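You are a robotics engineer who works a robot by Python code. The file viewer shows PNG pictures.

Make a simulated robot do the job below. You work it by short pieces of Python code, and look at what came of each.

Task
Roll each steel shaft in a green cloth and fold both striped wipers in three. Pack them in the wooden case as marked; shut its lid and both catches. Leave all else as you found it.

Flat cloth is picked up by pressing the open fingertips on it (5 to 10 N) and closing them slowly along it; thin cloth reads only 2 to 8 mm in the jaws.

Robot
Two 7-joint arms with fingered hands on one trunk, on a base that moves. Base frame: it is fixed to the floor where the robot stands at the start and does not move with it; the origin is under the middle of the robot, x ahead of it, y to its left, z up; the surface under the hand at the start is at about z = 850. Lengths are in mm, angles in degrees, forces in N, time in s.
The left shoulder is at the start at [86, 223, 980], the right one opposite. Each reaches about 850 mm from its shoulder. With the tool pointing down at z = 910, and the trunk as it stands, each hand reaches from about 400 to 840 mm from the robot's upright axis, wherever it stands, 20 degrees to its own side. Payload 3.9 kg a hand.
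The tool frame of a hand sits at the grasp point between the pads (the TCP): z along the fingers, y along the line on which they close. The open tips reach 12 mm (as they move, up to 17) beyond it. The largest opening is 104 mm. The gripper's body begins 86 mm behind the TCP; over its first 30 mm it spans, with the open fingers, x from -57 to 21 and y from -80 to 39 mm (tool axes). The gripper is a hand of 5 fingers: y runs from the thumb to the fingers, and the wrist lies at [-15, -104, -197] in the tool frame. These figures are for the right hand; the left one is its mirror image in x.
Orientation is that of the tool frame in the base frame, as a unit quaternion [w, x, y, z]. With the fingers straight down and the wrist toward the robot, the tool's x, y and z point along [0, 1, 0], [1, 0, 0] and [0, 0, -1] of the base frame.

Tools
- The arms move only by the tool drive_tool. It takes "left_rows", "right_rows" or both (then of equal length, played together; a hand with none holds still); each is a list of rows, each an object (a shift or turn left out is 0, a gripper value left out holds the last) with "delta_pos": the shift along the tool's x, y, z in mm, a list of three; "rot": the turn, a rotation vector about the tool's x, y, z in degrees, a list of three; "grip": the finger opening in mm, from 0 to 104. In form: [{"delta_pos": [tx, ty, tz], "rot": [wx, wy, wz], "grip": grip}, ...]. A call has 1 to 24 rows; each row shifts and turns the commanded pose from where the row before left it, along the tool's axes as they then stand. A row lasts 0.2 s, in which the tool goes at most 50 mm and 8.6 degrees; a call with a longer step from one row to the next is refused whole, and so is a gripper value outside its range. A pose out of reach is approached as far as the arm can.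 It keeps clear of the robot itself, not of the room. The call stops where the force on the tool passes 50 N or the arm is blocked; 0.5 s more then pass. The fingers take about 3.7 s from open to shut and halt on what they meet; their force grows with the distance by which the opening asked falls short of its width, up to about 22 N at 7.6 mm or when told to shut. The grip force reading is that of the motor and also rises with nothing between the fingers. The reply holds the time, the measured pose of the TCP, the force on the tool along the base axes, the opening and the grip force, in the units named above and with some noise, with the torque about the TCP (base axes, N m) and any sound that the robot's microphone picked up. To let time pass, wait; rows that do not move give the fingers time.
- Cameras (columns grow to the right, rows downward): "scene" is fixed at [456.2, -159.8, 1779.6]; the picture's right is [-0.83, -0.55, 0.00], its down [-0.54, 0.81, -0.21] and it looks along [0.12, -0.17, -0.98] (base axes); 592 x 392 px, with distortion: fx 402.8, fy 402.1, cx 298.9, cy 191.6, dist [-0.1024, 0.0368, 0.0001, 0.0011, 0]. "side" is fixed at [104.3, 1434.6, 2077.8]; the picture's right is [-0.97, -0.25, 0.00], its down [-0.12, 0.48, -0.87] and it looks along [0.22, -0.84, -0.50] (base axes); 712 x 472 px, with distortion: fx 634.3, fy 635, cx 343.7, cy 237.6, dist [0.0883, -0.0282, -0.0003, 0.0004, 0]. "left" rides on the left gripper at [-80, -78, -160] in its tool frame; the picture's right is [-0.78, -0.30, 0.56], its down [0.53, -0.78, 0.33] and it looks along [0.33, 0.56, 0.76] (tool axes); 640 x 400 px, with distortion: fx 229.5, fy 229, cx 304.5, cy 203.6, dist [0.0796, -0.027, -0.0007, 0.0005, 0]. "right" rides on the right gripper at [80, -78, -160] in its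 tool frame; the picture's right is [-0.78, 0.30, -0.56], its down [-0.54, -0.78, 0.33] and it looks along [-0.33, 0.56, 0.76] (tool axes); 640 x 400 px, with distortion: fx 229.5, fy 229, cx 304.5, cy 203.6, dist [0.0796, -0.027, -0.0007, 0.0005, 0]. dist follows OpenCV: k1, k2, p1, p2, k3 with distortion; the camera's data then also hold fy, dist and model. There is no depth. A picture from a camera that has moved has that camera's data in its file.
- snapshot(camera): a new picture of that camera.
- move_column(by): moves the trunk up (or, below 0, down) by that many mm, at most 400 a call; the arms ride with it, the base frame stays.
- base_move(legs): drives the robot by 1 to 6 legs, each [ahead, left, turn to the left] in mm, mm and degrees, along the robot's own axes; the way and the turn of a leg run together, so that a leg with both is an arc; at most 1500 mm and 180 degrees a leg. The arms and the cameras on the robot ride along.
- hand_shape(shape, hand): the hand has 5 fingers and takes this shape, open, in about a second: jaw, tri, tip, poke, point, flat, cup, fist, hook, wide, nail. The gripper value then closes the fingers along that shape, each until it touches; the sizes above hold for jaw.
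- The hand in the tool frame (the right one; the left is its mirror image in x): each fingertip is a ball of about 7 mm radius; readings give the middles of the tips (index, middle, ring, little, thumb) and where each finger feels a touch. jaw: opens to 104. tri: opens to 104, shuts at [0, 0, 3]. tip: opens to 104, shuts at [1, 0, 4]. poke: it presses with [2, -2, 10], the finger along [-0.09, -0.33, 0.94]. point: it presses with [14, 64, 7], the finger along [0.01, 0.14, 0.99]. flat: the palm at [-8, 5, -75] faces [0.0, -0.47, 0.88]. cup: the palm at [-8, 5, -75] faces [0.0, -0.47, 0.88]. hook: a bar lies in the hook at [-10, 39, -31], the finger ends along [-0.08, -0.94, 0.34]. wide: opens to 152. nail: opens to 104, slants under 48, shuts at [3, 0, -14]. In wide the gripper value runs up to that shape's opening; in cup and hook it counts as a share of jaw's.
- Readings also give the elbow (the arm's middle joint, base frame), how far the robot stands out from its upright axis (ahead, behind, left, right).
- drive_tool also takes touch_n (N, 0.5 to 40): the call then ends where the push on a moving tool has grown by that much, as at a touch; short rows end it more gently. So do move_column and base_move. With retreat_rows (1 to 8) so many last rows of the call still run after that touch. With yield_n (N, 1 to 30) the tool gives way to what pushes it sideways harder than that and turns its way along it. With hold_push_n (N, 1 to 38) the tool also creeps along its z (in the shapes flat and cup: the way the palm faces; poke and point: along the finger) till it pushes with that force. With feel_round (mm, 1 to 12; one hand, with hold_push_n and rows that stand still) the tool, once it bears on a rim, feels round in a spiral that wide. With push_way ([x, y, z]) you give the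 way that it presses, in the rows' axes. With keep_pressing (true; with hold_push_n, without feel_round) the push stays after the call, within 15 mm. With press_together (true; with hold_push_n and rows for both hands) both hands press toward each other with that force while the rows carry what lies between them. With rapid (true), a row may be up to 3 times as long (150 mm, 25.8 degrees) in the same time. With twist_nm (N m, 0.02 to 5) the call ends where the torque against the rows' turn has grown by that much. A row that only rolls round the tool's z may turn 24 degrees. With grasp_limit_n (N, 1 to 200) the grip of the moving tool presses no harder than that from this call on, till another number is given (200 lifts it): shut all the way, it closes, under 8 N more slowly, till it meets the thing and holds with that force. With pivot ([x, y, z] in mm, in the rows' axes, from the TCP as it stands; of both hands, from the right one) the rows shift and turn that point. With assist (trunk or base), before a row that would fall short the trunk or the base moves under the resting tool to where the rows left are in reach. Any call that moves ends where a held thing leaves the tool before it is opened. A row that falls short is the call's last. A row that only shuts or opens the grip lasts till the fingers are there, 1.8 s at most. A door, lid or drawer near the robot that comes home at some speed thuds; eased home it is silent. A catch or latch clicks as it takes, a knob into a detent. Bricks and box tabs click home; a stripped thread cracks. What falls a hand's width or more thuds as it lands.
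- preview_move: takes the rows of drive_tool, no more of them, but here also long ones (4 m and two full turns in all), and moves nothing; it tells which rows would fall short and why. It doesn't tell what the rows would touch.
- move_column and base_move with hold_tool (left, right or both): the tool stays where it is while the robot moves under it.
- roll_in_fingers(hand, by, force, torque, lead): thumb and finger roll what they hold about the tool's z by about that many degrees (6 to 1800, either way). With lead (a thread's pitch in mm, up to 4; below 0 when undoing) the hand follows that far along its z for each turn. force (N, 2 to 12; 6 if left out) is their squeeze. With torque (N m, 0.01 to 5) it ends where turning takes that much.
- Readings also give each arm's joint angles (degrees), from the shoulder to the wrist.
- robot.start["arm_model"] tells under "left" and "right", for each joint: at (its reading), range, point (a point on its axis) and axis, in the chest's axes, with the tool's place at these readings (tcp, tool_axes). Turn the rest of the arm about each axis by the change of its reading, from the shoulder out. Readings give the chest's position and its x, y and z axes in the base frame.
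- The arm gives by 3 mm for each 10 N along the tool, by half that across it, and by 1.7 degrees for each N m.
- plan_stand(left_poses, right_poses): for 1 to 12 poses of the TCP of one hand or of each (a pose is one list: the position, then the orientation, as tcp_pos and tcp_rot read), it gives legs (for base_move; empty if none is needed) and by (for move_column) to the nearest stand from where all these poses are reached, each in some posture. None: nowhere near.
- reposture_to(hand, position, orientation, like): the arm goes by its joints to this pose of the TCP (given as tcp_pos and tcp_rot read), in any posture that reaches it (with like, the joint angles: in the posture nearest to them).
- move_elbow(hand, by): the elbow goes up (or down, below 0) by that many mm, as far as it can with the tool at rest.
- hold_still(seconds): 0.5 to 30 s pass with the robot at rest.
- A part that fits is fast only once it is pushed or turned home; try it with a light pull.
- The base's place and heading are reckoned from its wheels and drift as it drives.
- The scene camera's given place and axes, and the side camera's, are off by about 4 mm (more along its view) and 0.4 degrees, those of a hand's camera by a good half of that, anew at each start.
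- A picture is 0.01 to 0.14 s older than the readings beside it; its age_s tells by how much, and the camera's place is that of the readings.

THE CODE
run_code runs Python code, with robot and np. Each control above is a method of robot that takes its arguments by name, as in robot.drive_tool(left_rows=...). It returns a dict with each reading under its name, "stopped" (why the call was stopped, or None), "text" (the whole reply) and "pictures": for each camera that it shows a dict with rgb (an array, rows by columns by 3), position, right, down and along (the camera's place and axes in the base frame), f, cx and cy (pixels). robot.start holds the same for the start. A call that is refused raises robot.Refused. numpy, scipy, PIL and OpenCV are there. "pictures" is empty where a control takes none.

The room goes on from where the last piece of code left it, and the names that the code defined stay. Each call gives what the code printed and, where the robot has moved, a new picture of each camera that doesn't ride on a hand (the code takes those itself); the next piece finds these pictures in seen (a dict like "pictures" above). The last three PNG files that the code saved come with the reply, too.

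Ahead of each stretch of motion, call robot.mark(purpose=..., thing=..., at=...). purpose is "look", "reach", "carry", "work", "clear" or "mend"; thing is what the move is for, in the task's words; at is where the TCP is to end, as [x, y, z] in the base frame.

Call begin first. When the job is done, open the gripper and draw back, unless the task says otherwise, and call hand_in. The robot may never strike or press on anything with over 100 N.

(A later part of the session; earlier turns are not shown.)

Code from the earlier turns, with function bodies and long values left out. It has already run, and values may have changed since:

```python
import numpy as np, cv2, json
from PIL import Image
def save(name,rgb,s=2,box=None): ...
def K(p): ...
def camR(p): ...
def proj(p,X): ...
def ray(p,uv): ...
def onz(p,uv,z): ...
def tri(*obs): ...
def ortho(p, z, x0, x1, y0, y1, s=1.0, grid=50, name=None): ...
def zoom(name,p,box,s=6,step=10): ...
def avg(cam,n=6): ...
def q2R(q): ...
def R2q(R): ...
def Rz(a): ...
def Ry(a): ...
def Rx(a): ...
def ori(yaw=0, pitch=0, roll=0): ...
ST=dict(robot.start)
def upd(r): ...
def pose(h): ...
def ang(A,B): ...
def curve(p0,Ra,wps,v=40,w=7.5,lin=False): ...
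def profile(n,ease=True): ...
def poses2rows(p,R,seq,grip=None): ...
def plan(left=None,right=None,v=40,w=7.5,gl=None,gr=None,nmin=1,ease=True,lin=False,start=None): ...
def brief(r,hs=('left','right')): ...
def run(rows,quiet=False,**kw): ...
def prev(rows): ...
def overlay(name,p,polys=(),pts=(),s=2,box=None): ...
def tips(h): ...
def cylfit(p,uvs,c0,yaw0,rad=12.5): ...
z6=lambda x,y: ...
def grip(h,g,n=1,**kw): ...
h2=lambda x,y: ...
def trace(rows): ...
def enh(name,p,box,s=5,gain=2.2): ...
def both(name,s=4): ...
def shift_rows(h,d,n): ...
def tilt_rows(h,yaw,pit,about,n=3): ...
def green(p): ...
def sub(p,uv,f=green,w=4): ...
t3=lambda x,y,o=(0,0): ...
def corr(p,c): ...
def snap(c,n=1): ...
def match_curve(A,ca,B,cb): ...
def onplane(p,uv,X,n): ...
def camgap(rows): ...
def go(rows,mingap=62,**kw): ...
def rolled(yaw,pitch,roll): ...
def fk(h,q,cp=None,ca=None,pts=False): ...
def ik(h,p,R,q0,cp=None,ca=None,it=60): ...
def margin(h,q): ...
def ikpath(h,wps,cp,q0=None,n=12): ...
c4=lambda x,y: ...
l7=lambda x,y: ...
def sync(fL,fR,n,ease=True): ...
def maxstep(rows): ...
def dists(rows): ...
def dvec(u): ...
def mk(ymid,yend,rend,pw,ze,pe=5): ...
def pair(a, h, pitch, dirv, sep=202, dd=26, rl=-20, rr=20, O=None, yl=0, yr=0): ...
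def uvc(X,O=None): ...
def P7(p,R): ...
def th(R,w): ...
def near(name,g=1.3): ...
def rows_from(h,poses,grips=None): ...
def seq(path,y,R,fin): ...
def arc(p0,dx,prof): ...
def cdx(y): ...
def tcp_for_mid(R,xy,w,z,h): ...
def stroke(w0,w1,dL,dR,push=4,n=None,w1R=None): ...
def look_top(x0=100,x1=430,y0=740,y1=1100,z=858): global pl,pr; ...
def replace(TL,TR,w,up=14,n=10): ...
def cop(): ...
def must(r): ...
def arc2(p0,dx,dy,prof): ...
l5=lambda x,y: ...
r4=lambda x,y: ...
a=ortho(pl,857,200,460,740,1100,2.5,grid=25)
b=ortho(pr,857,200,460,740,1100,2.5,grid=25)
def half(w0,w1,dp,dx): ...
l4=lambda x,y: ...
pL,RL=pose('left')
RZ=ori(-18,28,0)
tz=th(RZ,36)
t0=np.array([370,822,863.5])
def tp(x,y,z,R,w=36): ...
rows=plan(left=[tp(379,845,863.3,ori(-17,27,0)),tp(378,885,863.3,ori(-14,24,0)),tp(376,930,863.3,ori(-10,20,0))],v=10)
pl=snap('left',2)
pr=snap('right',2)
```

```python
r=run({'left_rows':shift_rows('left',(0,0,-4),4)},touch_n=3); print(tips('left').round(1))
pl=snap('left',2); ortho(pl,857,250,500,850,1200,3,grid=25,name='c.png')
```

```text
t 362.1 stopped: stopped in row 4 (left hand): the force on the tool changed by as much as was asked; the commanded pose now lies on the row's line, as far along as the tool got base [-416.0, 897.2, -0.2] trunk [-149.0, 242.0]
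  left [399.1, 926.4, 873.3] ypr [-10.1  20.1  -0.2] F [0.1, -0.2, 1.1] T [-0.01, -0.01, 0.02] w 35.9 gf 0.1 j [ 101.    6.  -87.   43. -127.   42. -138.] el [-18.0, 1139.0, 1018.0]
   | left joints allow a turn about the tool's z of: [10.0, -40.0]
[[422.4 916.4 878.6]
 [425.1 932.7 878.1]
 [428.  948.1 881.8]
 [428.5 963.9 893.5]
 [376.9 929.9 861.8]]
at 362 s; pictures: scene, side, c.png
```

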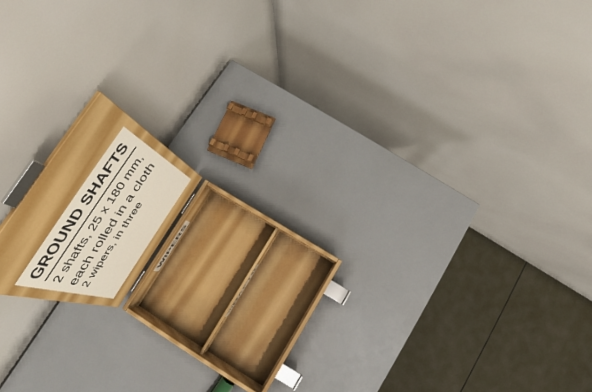

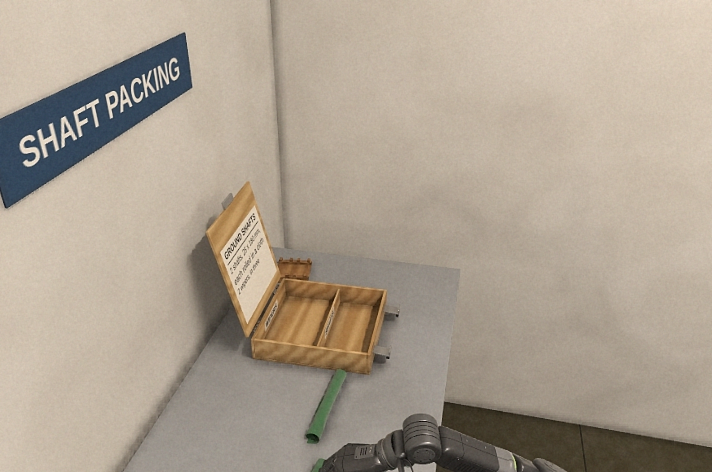

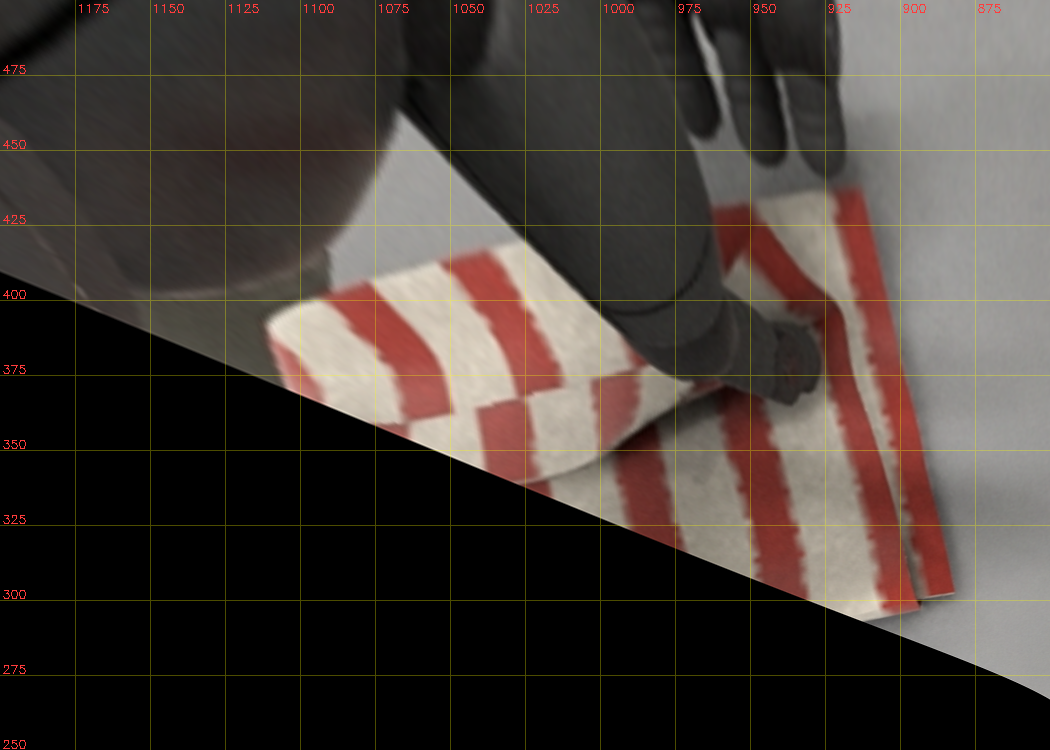

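```python
rows=plan(left=[tp(362,800,861.0,ori(-14,20,0))],v=12)
r=must(go(rows,hold_push_n=3,push_way=[float(x) for x in pose('left')[1].T@np.array([0,0,-1.])])); print(tips('left').round(1))
pl=snap('left',2); save('a.png',pl['rgb'],2); pr=snap('right',2)
a=ortho(pl,857,230,480,740,1100,2,grid=25); b=ortho(pr,857,230,480,740,1100,2,grid=25)
Image.fromarray(np.hstack([a,b])).save('c.png')
```

```text
NOT RUN: gap 157 ['left hand would fall short: row 12 (row 12: the arm is stretched; short by 5.0 mm and 0.0 degrees; the last pose is in reach with the trunk moved by -50.0 mm; with assist the robot looks for a place from which the rows are in reach)']
Traceback (most recent call last):
  File "code143", line 2, in <module>
    r=must(go(rows,hold_push_n=3,push_way=[float(x) for x in pose('left')[1].T@np.array([0,0,-1.])])); print(tips('left').round(1))
           ~~^^^^^^^^^^^^^^^^^^^^^^^^^^^^^^^^^^^^^^^^^^^^^^^^^^^^^^^^^^^^^^^^^^^^^^^^^^^^^^^^^^^^^^^
  File "code67", line 11, in go
    print('NOT RUN: gap',g,[x for x in t if 'fingertips' not in x]); raise RuntimeError('check')
                                                                     ^^^^^^^^^^^^^^^^^^^^^^^^^^^
RuntimeError: check
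at 362 s; pictures: scene, side
```

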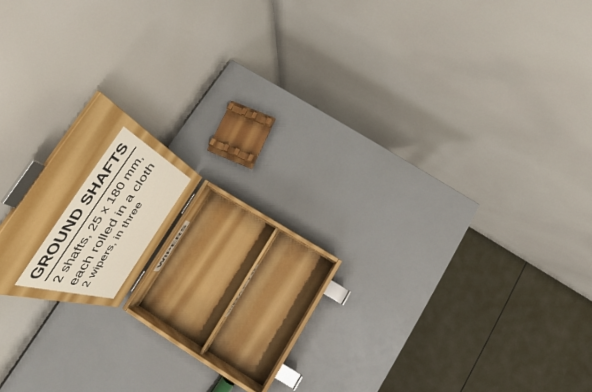

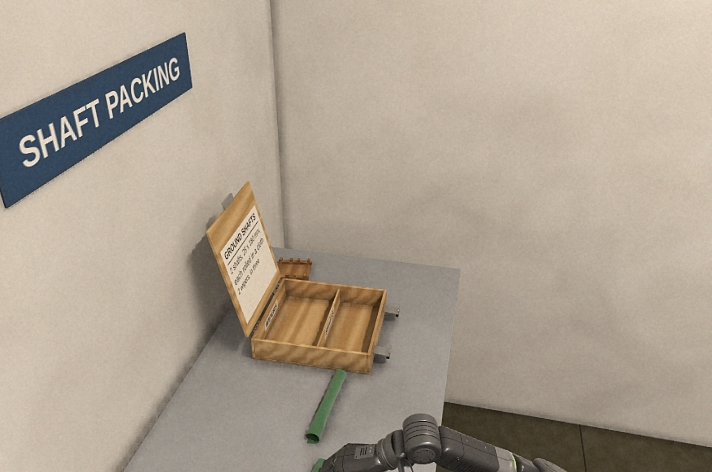

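```python
import inspect
print(pose('left'),pose('right'))
```

```text
(array([399.1, 926.4, 873.3]), array([[ 0.17650588,  0.92435462,  0.33825169],
       [ 0.98429492, -0.16469782, -0.06354632],
       [-0.00303002,  0.34415572, -0.93890769]])) (array([324.1, 609.6, 984.9]), array([[-0.10275462,  0.96394926,  0.24544514],
       [ 0.9922777 ,  0.08210047,  0.09297571],
       [ 0.0694727 ,  0.25310342, -0.96494155]]))
at 362 s; pictures: none, as the robot has not moved
```

```python
look_top(200,560,740,1200,858)
save('a.png',pl['rgb'],2); save('b.png',pr['rgb'],2)
print(ST['left_fingertips'] if 'left_fingertips' in ST else [k for k in ST])
```

```text
[[-5.7, 25.0, 3.5], [10.8, 24.6, 3.9], [26.4, 26.1, 0.4], [42.0, 28.0, -11.4], [-0.4, -25.1, 3.1]]
at 362 s; pictures: c.png, a.png, b.png
```

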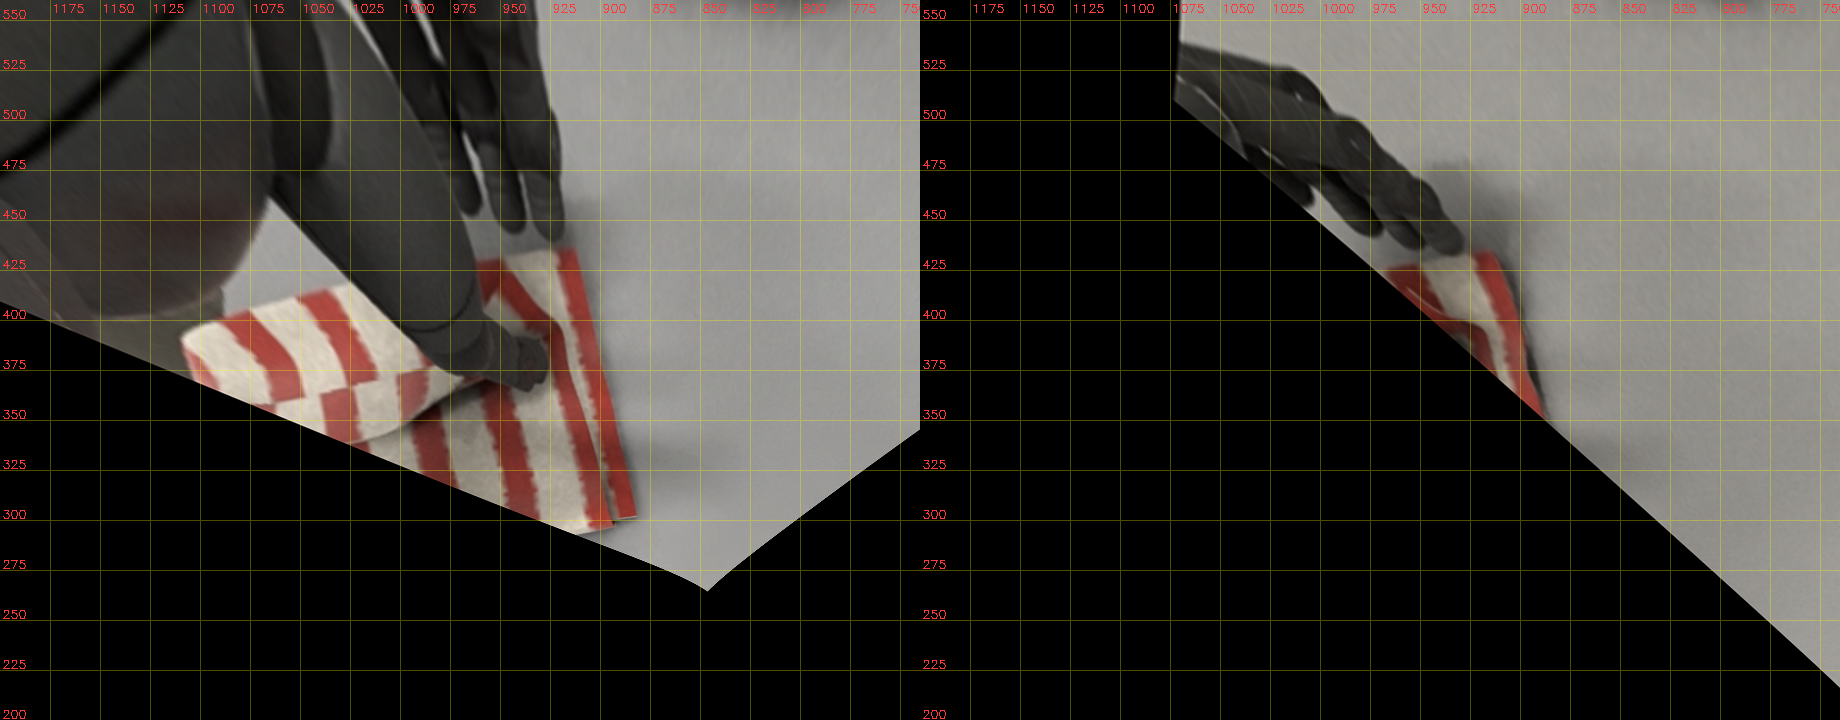

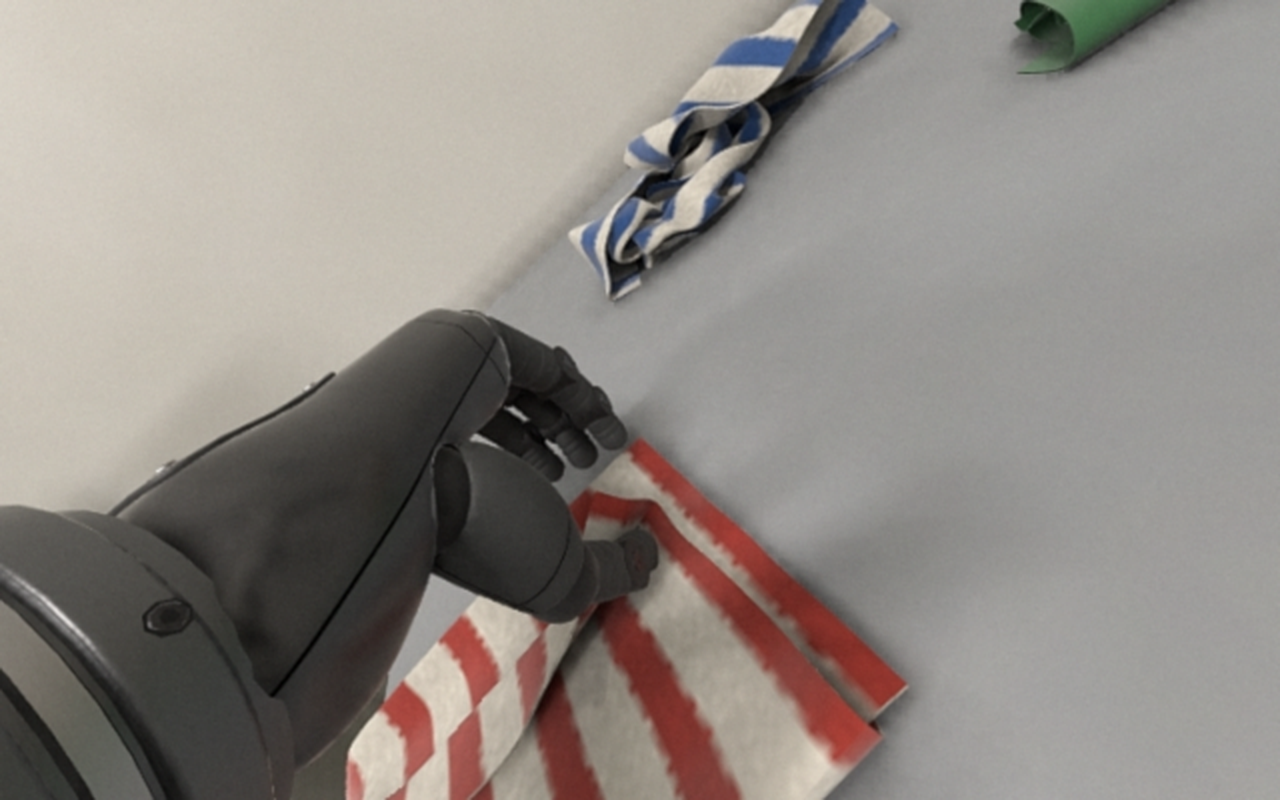

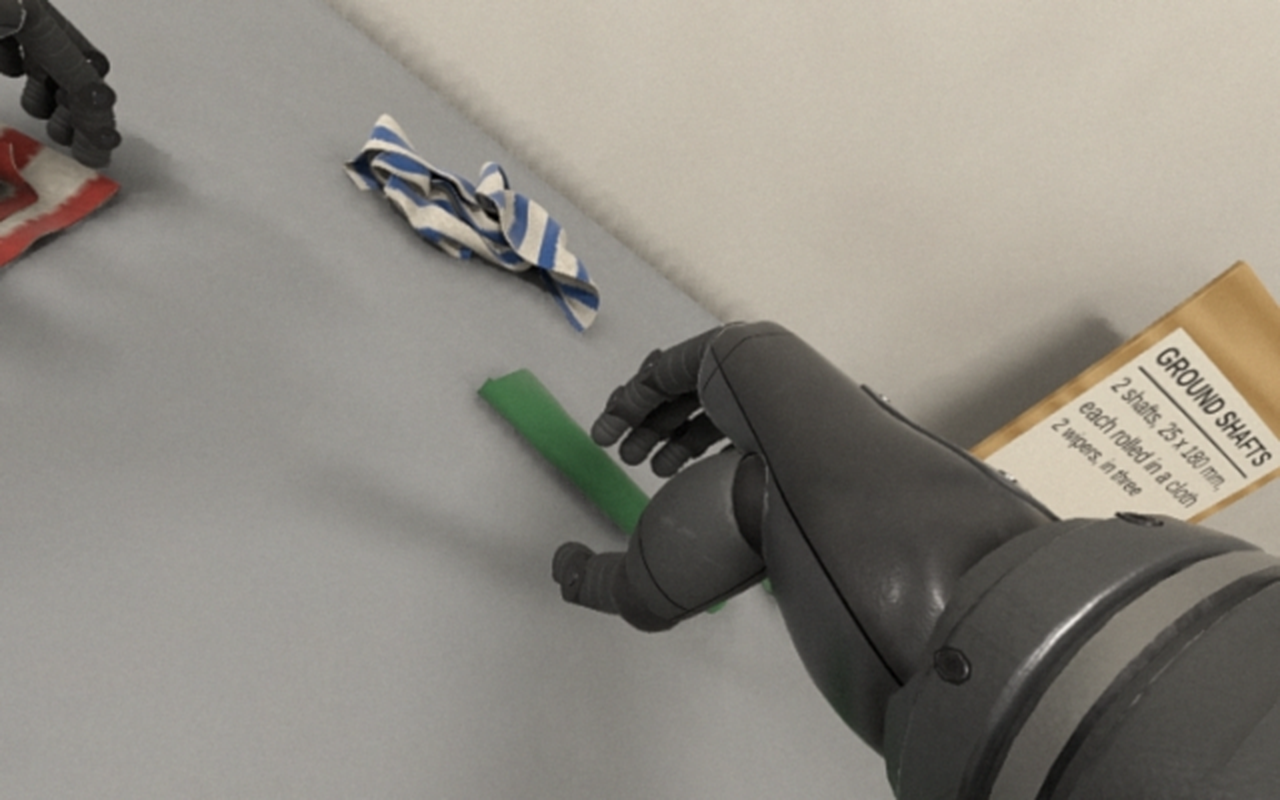

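```python
p0,R0_=pose('left')
Rt=ori(-14,22,0)
tgt=tp(348,800,861.5,Rt)
rows=plan(left=[tgt],v=18)
print(len(rows['left_rows']))
rows['left_rows']=[{}]+rows['left_rows']
robot.mark(purpose='mend',thing='red striped wiper',at=[float(x) for x in tgt[0]])
pw=[float(x) for x in R0_.T@np.array([0,0,-1.])]
r=go(rows,hold_push_n=3,push_way=pw)
look_top(200,520,720,1120,858)
save('a.png',pl['rgb'],2); save('b.png',pr['rgb'],2)
```

```text
10
t 365.1 stopped: None base [-416.0, 897.2, -0.2] trunk [-149.0, 242.0]
  left [370.7, 795.0, 874.3] ypr [-14.2  21.9   0.5] F [-0.2, 1.1, 5.1] T [0.05, 0.15, -0.02] w 35.0 gf 0.0 j [ 102.  -10.  -89.   33. -130.   42. -132.] el [-27.0, 1045.0, 1020.0]
   | left joints allow a turn about the tool's z of: [20.0, -20.0]
at 365 s; pictures: scene, side, c.png, a.png, b.png
```

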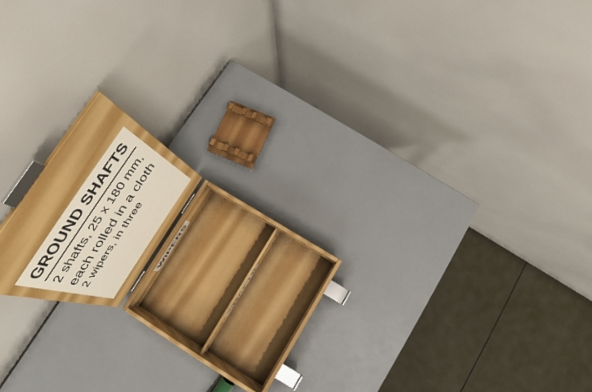

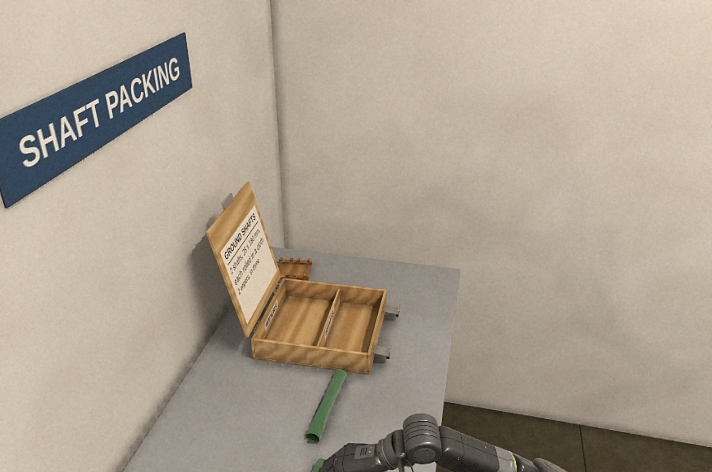

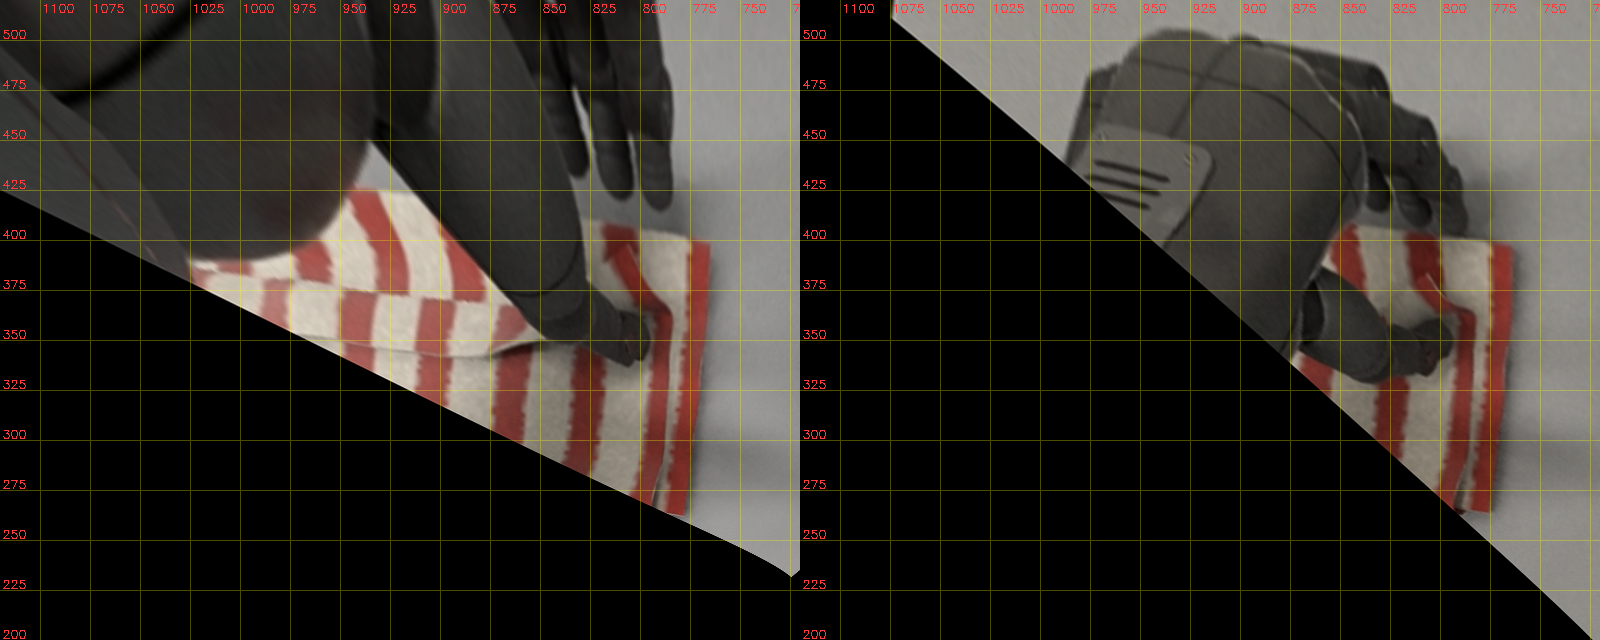

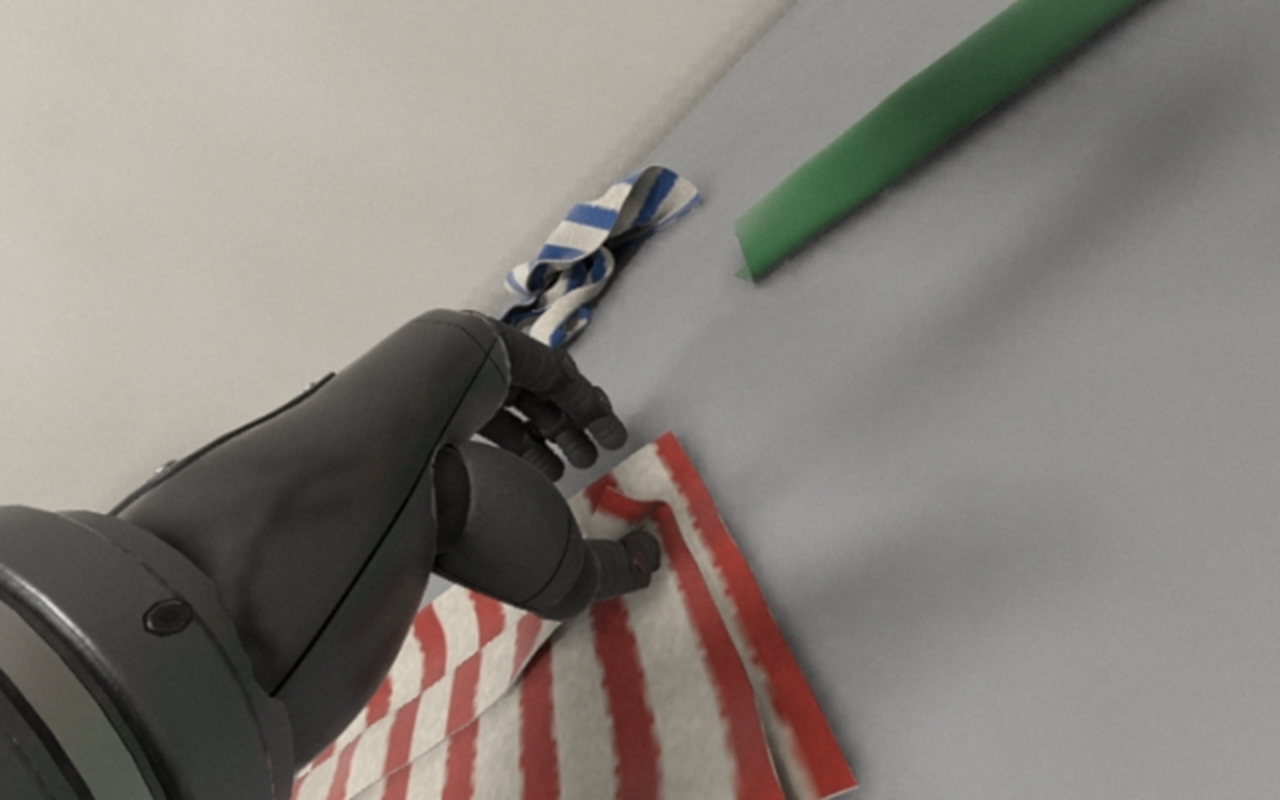

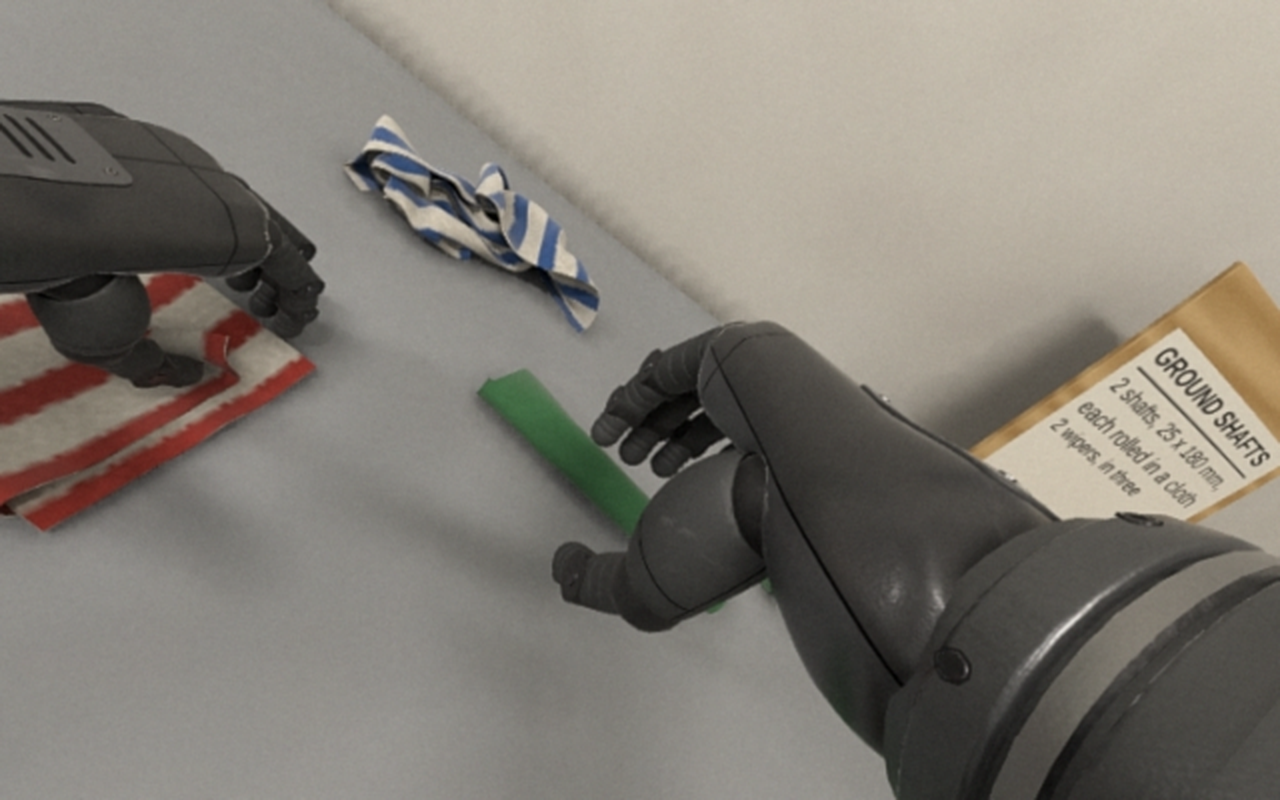

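```python
Rt=ori(-14,24,0)
rows=plan(left=[tp(350,800,867,Rt),tp(360,820,867,Rt),tp(365,870,867,Rt)],v=14,lin=True)
print(len(rows['left_rows']))
robot.mark(purpose='mend',thing='red striped wiper',at=[float(x) for x in tp(365,870,867,Rt)[0]])
r=go(rows)
look_top(200,520,720,1120,858)
save('a.png',pl['rgb'],3,(150,170,480,400)); save('b.png',pr['rgb'],4,(0,80,240,290))
print(tips('left'))
```

```text
8
t 367.1 stopped: None base [-416.0, 897.2, -0.2] trunk [-149.0, 242.0]
  left [387.5, 863.6, 876.8] ypr [-13.8  24.2  -0.4] F [0.0, -0.4, 0.1] T [0.04, 0.01, 0.07] w 37.3 gf 0.1 j [ 102.    2.  -90.   45. -132.   40. -130.] el [-18.0, 1115.0, 1019.0]
   | left joints allow a turn about the tool's z of: [10.0, -40.0]
[[409.6588186  852.26871699 883.89427822]
 [413.43848022 868.32778606 883.26941132]
 [417.13679281 883.50574657 886.98586105]
 [417.89618441 899.45963517 898.4360472 ]
 [365.14254528 868.97053853 864.04886145]]
at 367 s; pictures: scene, side, c.png, a.png, b.png
```

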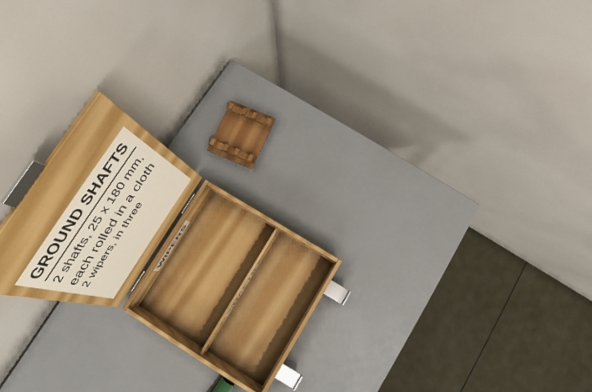

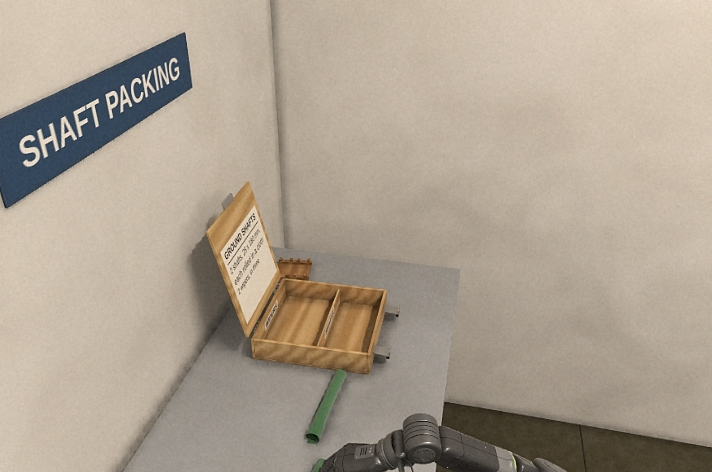

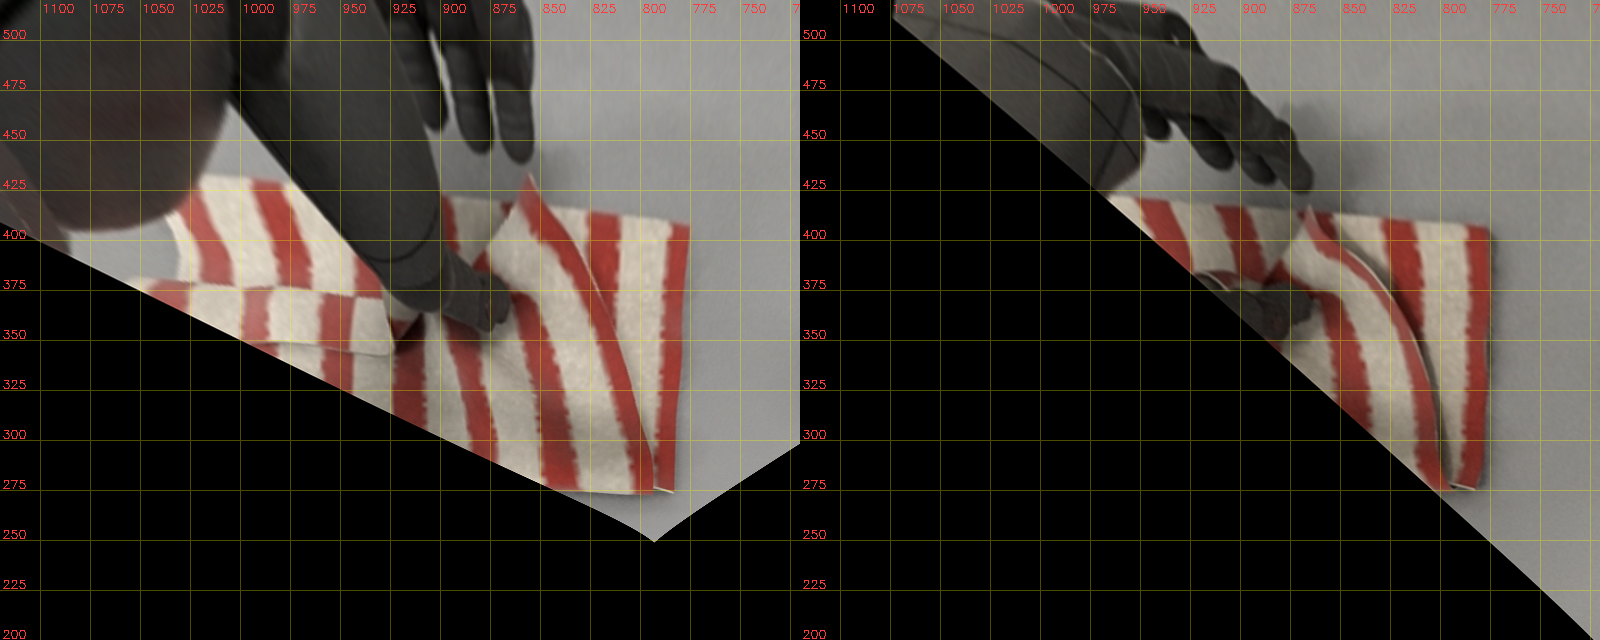

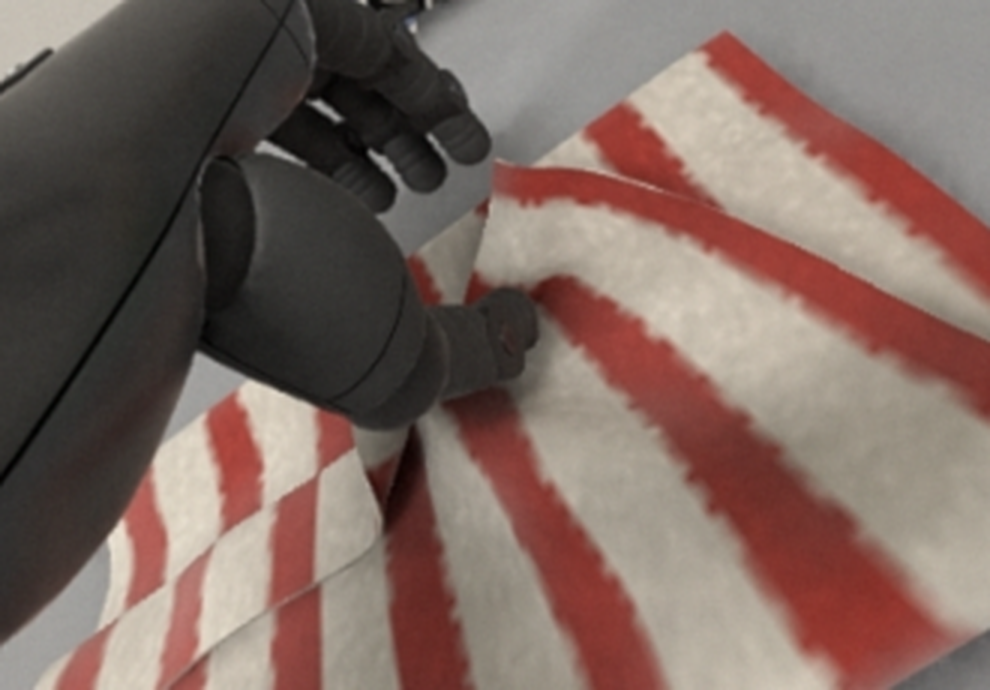

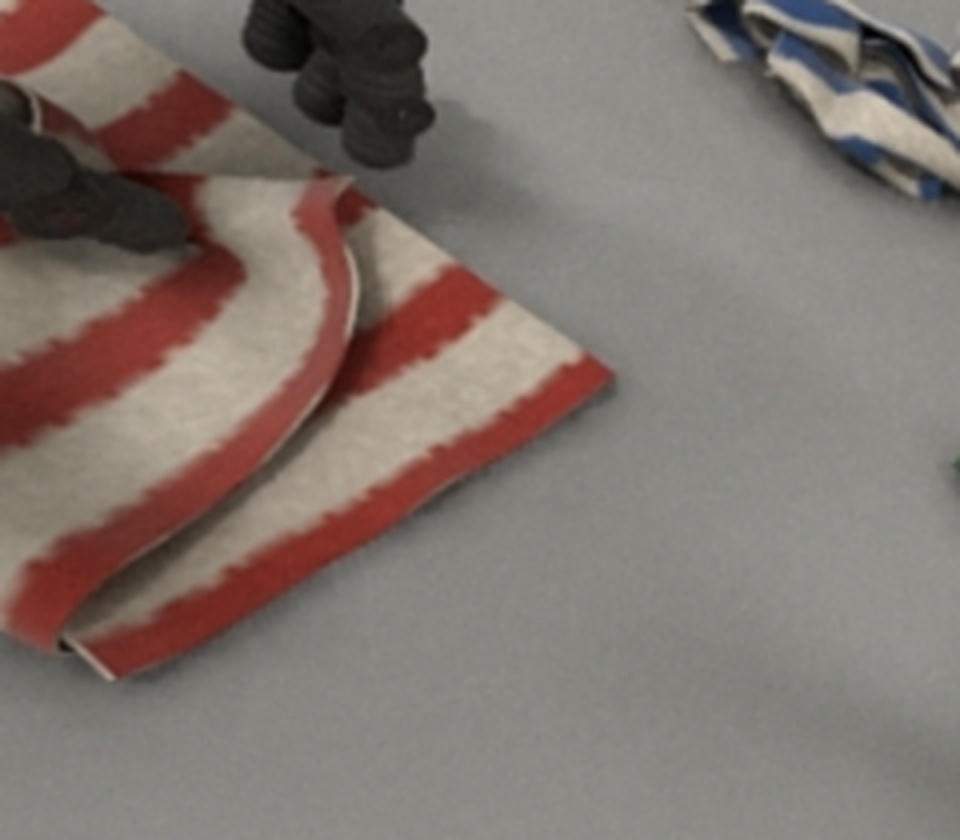

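```python
p,R=pose('left')
robot.mark(purpose='mend',thing='red striped wiper',at=[float(x) for x in p+np.array([-4,0,-2])])
rows={'left_rows':shift_rows('left',[-4,0,-2],3)+[{'grip':0.0}]}
for i,g in enumerate([28,20,12]): rows['left_rows'][i]['grip']=float(g)
r=go(rows,grasp_limit_n=8)
look_top(200,520,720,1120,858)
save('a.png',pl['rgb'],3,(150,170,480,400)); save('b.png',pr['rgb'],4,(0,80,240,290))
```

```text
t 369.4 stopped: None base [-416.0, 897.2, -0.2] trunk [-149.0, 242.0]
  left [383.6, 863.8, 874.3] ypr [-13.8  24.2  -0.4] F [0.2, -0.1, -0.3] T [-0.01, -0.02, 0.02] w 0.0 gf 3.3 j [ 102.    3.  -90.   47. -133.   40. -128.] el [-18.0, 1120.0, 1018.0]
   | left joints allow a turn about the tool's z of: [10.0, -50.0]
at 369 s; pictures: scene, side, c.png, a.png, b.png
```

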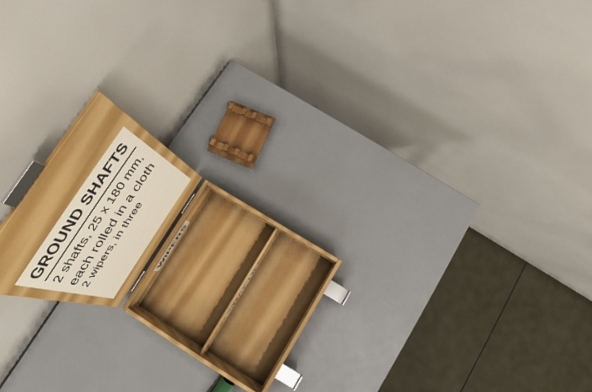

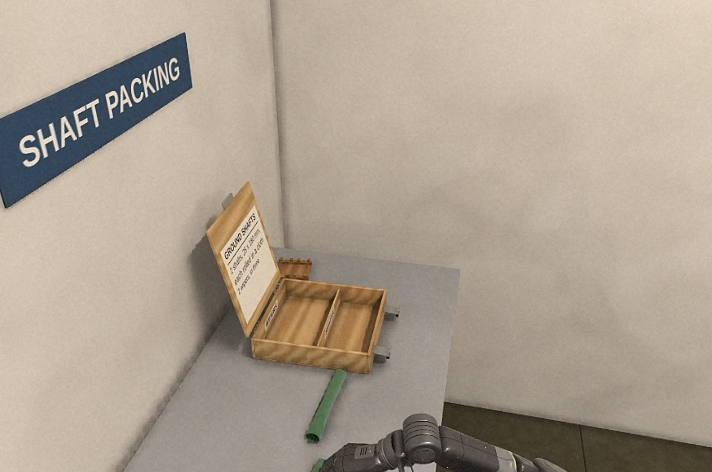

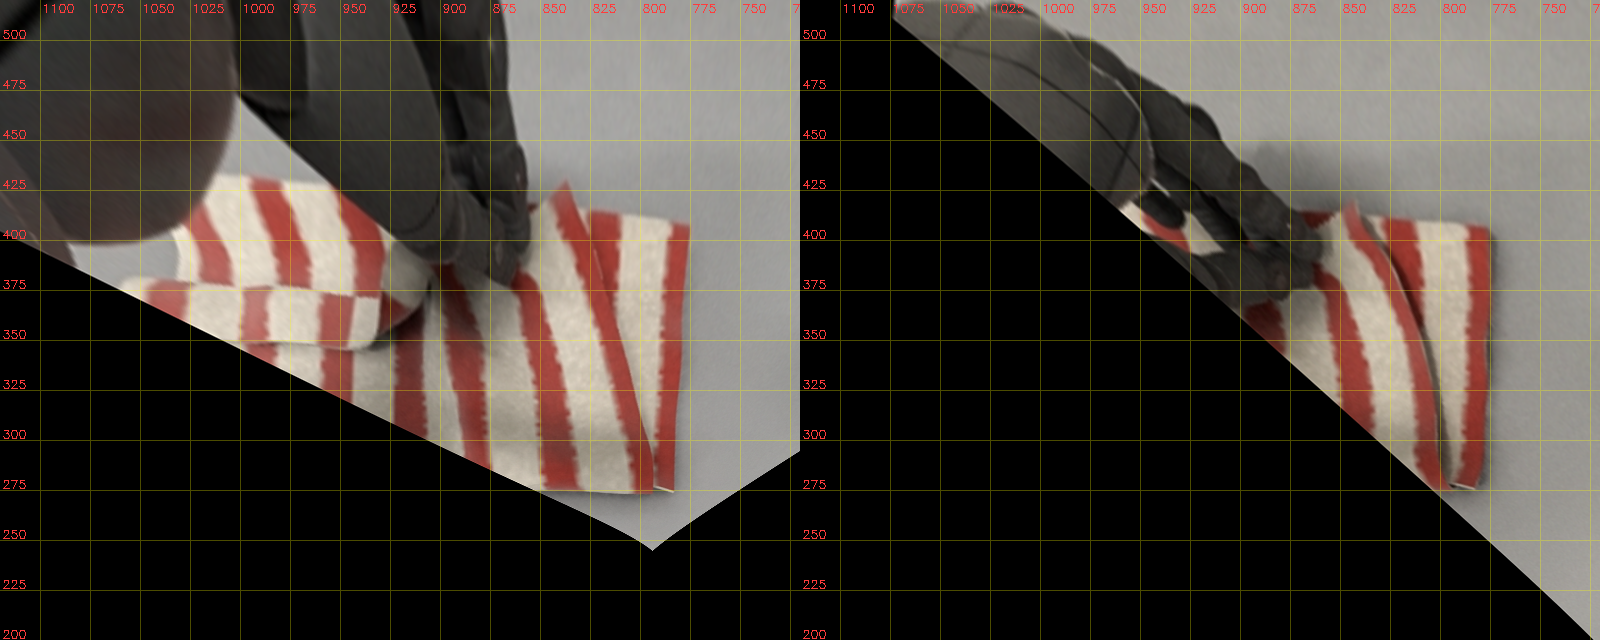

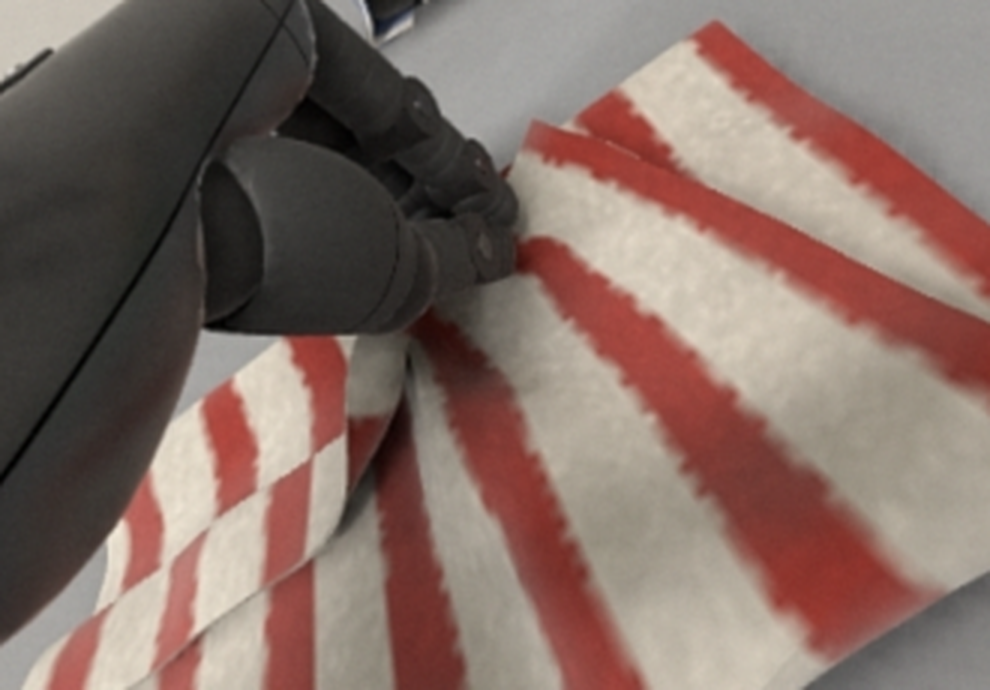

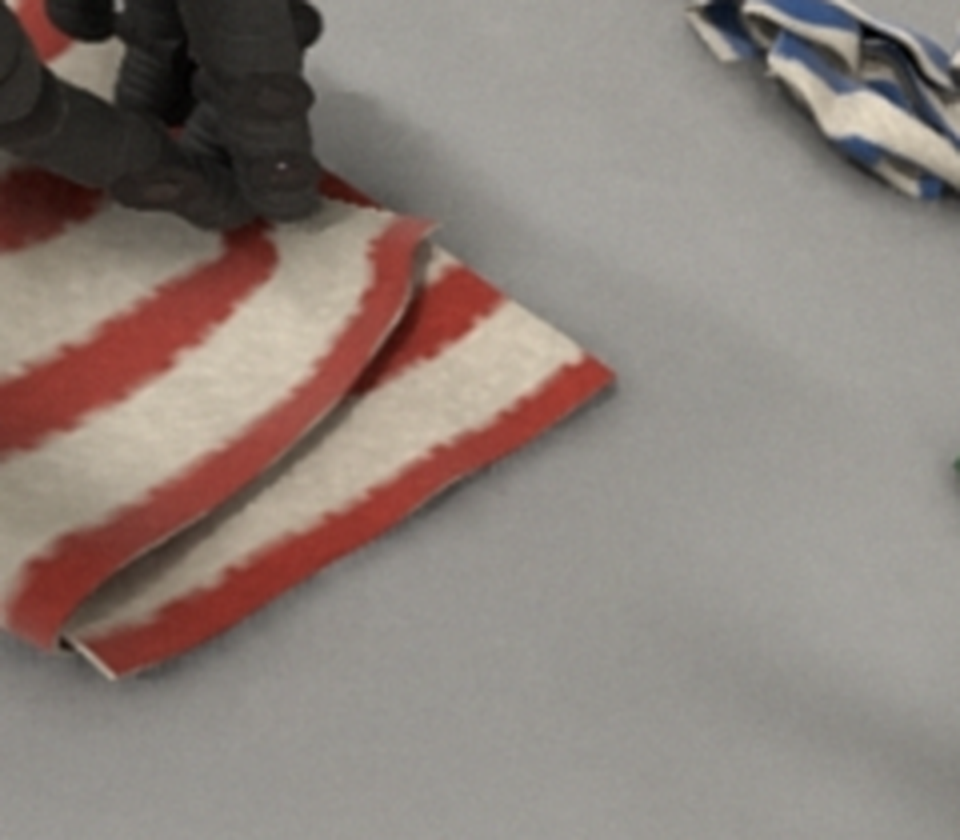

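```python
for yaw,pit,rol in [(65,30,0),(50,30,0),(75,30,0),(60,35,0),(45,25,10)]:
    R=ori(yaw,pit,rol)
    rows=plan(right=[tp(392,800,864,R,34)])
    t=robot.preview_move(**rows)['text'].split('\n')
    print(yaw,pit,rol,[x for x in t if 'fingertips' not in x])
print({k:ST[k] for k in ST if 'chest' in k})
```

```text
65 30 0 ['right hand would fall short: row 8, 9, 10 (row 8: the arm is stretched; short by 29.0 mm and 7.0 degrees; no clear posture reaches the last pose from here; it does with the base 100.0 mm ahead and 0.0 to the left; with assist the robot looks for a place from which the rows are in reach)']
50 30 0 ['right hand would fall short: row 8 (row 8: the arm is stretched; short by 10.0 mm and 2.0 degrees; the last pose is in reach with the trunk moved by -50.0 mm; with assist the robot looks for a place from which the rows are in reach)']
75 30 0 ['right hand would fall short: row 8, 9, 10, 11, 12 (row 8: the arm is stretched; short by 11.0 mm and 3.0 degrees; no clear posture reaches the last pose from here; it does with the base 100.0 mm ahead and 0.0 to the left and the trunk moved by -150.0; with assist the robot looks for a place from which the rows are in reach)']
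60 35 0 ['right hand would fall short: row 8, 9, 10 (row 8: the arm is stretched; short by 9.0 mm and 2.0 degrees; the last pose is in reach with the trunk moved by -100.0 mm; with assist the robot looks for a place from which the rows are in reach)']
45 25 10 ['right hand would fall short: row 6, 7, 8 (row 6: the arm is stretched; short by 7.0 mm and 1.0 degrees; the last pose is in reach with the trunk moved by -100.0 mm; with assist the robot looks for a place from which the rows are in reach)']
{'chest position': [-381.9, 898.7, 1028.4], 'chest axes': [[0.9775, -0.0019, -0.2112], [0.0023, 1.0, 0.0014], [0.2112, -0.0019, 0.9775]]}
at 369 s; pictures: scene, side
```

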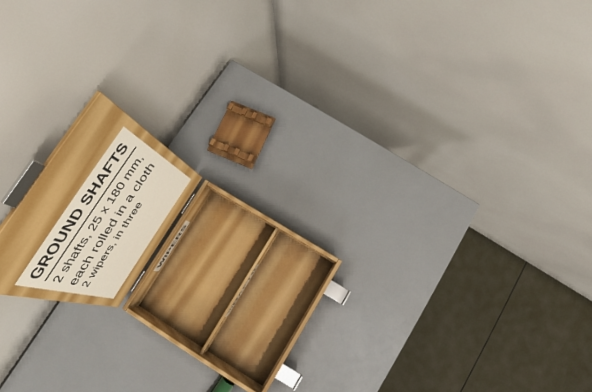

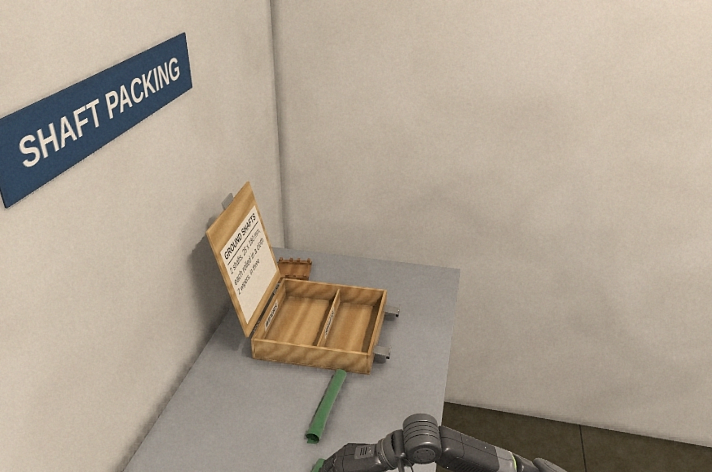

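```python
p,R=pose('left')
Rt=ori(-14,24,0)
robot.mark(purpose='mend',thing='red striped wiper',at=[380,955,915])
rows=plan(left=[(p+np.array([3,-4,28]),R),(np.array([380,955,915.]),Rt)],v=35,gl=30)
must(go(rows))
r=upd(robot.base_move(legs=[[135,0,0]],hold_tool='left')); brief(r)
look_top(200,520,720,1120,858)
save('a.png',pl['rgb'],2); save('b.png',pr['rgb'],2)
```

```text
t 370.9 stopped: None base [-416.0, 897.2, -0.2] trunk [-149.0, 242.0]
  left [379.1, 954.3, 915.0] ypr [-13.9  23.8   0. ] F [0.0, -0.6, -0.1] T [0.06, -0.01, 0.09] w 30.1 gf 0.1 j [ 105.   17.  -89.   60. -127.   42. -135.] el [-28.0, 1201.0, 1039.0]
   | left joints allow a turn about the tool's z of: [10.0, -70.0]
t 374.1 stopped: None base [-280.1, 902.4, -0.0] trunk [-149.0, 242.0]
  left [380.2, 956.2, 915.0] ypr [-13.8  23.8   0.1] F [0.4, -0.2, -0.4] T [0.02, 0.0, 0.03] w 30.1 gf 0.0 j [ 106.   33.  -89.  100. -141.   60. -112.] el [75.0, 1284.0, 1040.0]
  right [460.6, 611.1, 985.2] ypr [ 5.  14.7  4.1] F [0.7, 0.1, 0.0] T [-0.01, 0.07, 0.02] w 44.2 gf 0.0 j [ 95.  37. -48.  68.  57. -70.  16.] el [58.0, 491.0, 999.0]
at 374 s; pictures: scene, side, c.png, a.png, b.png
```

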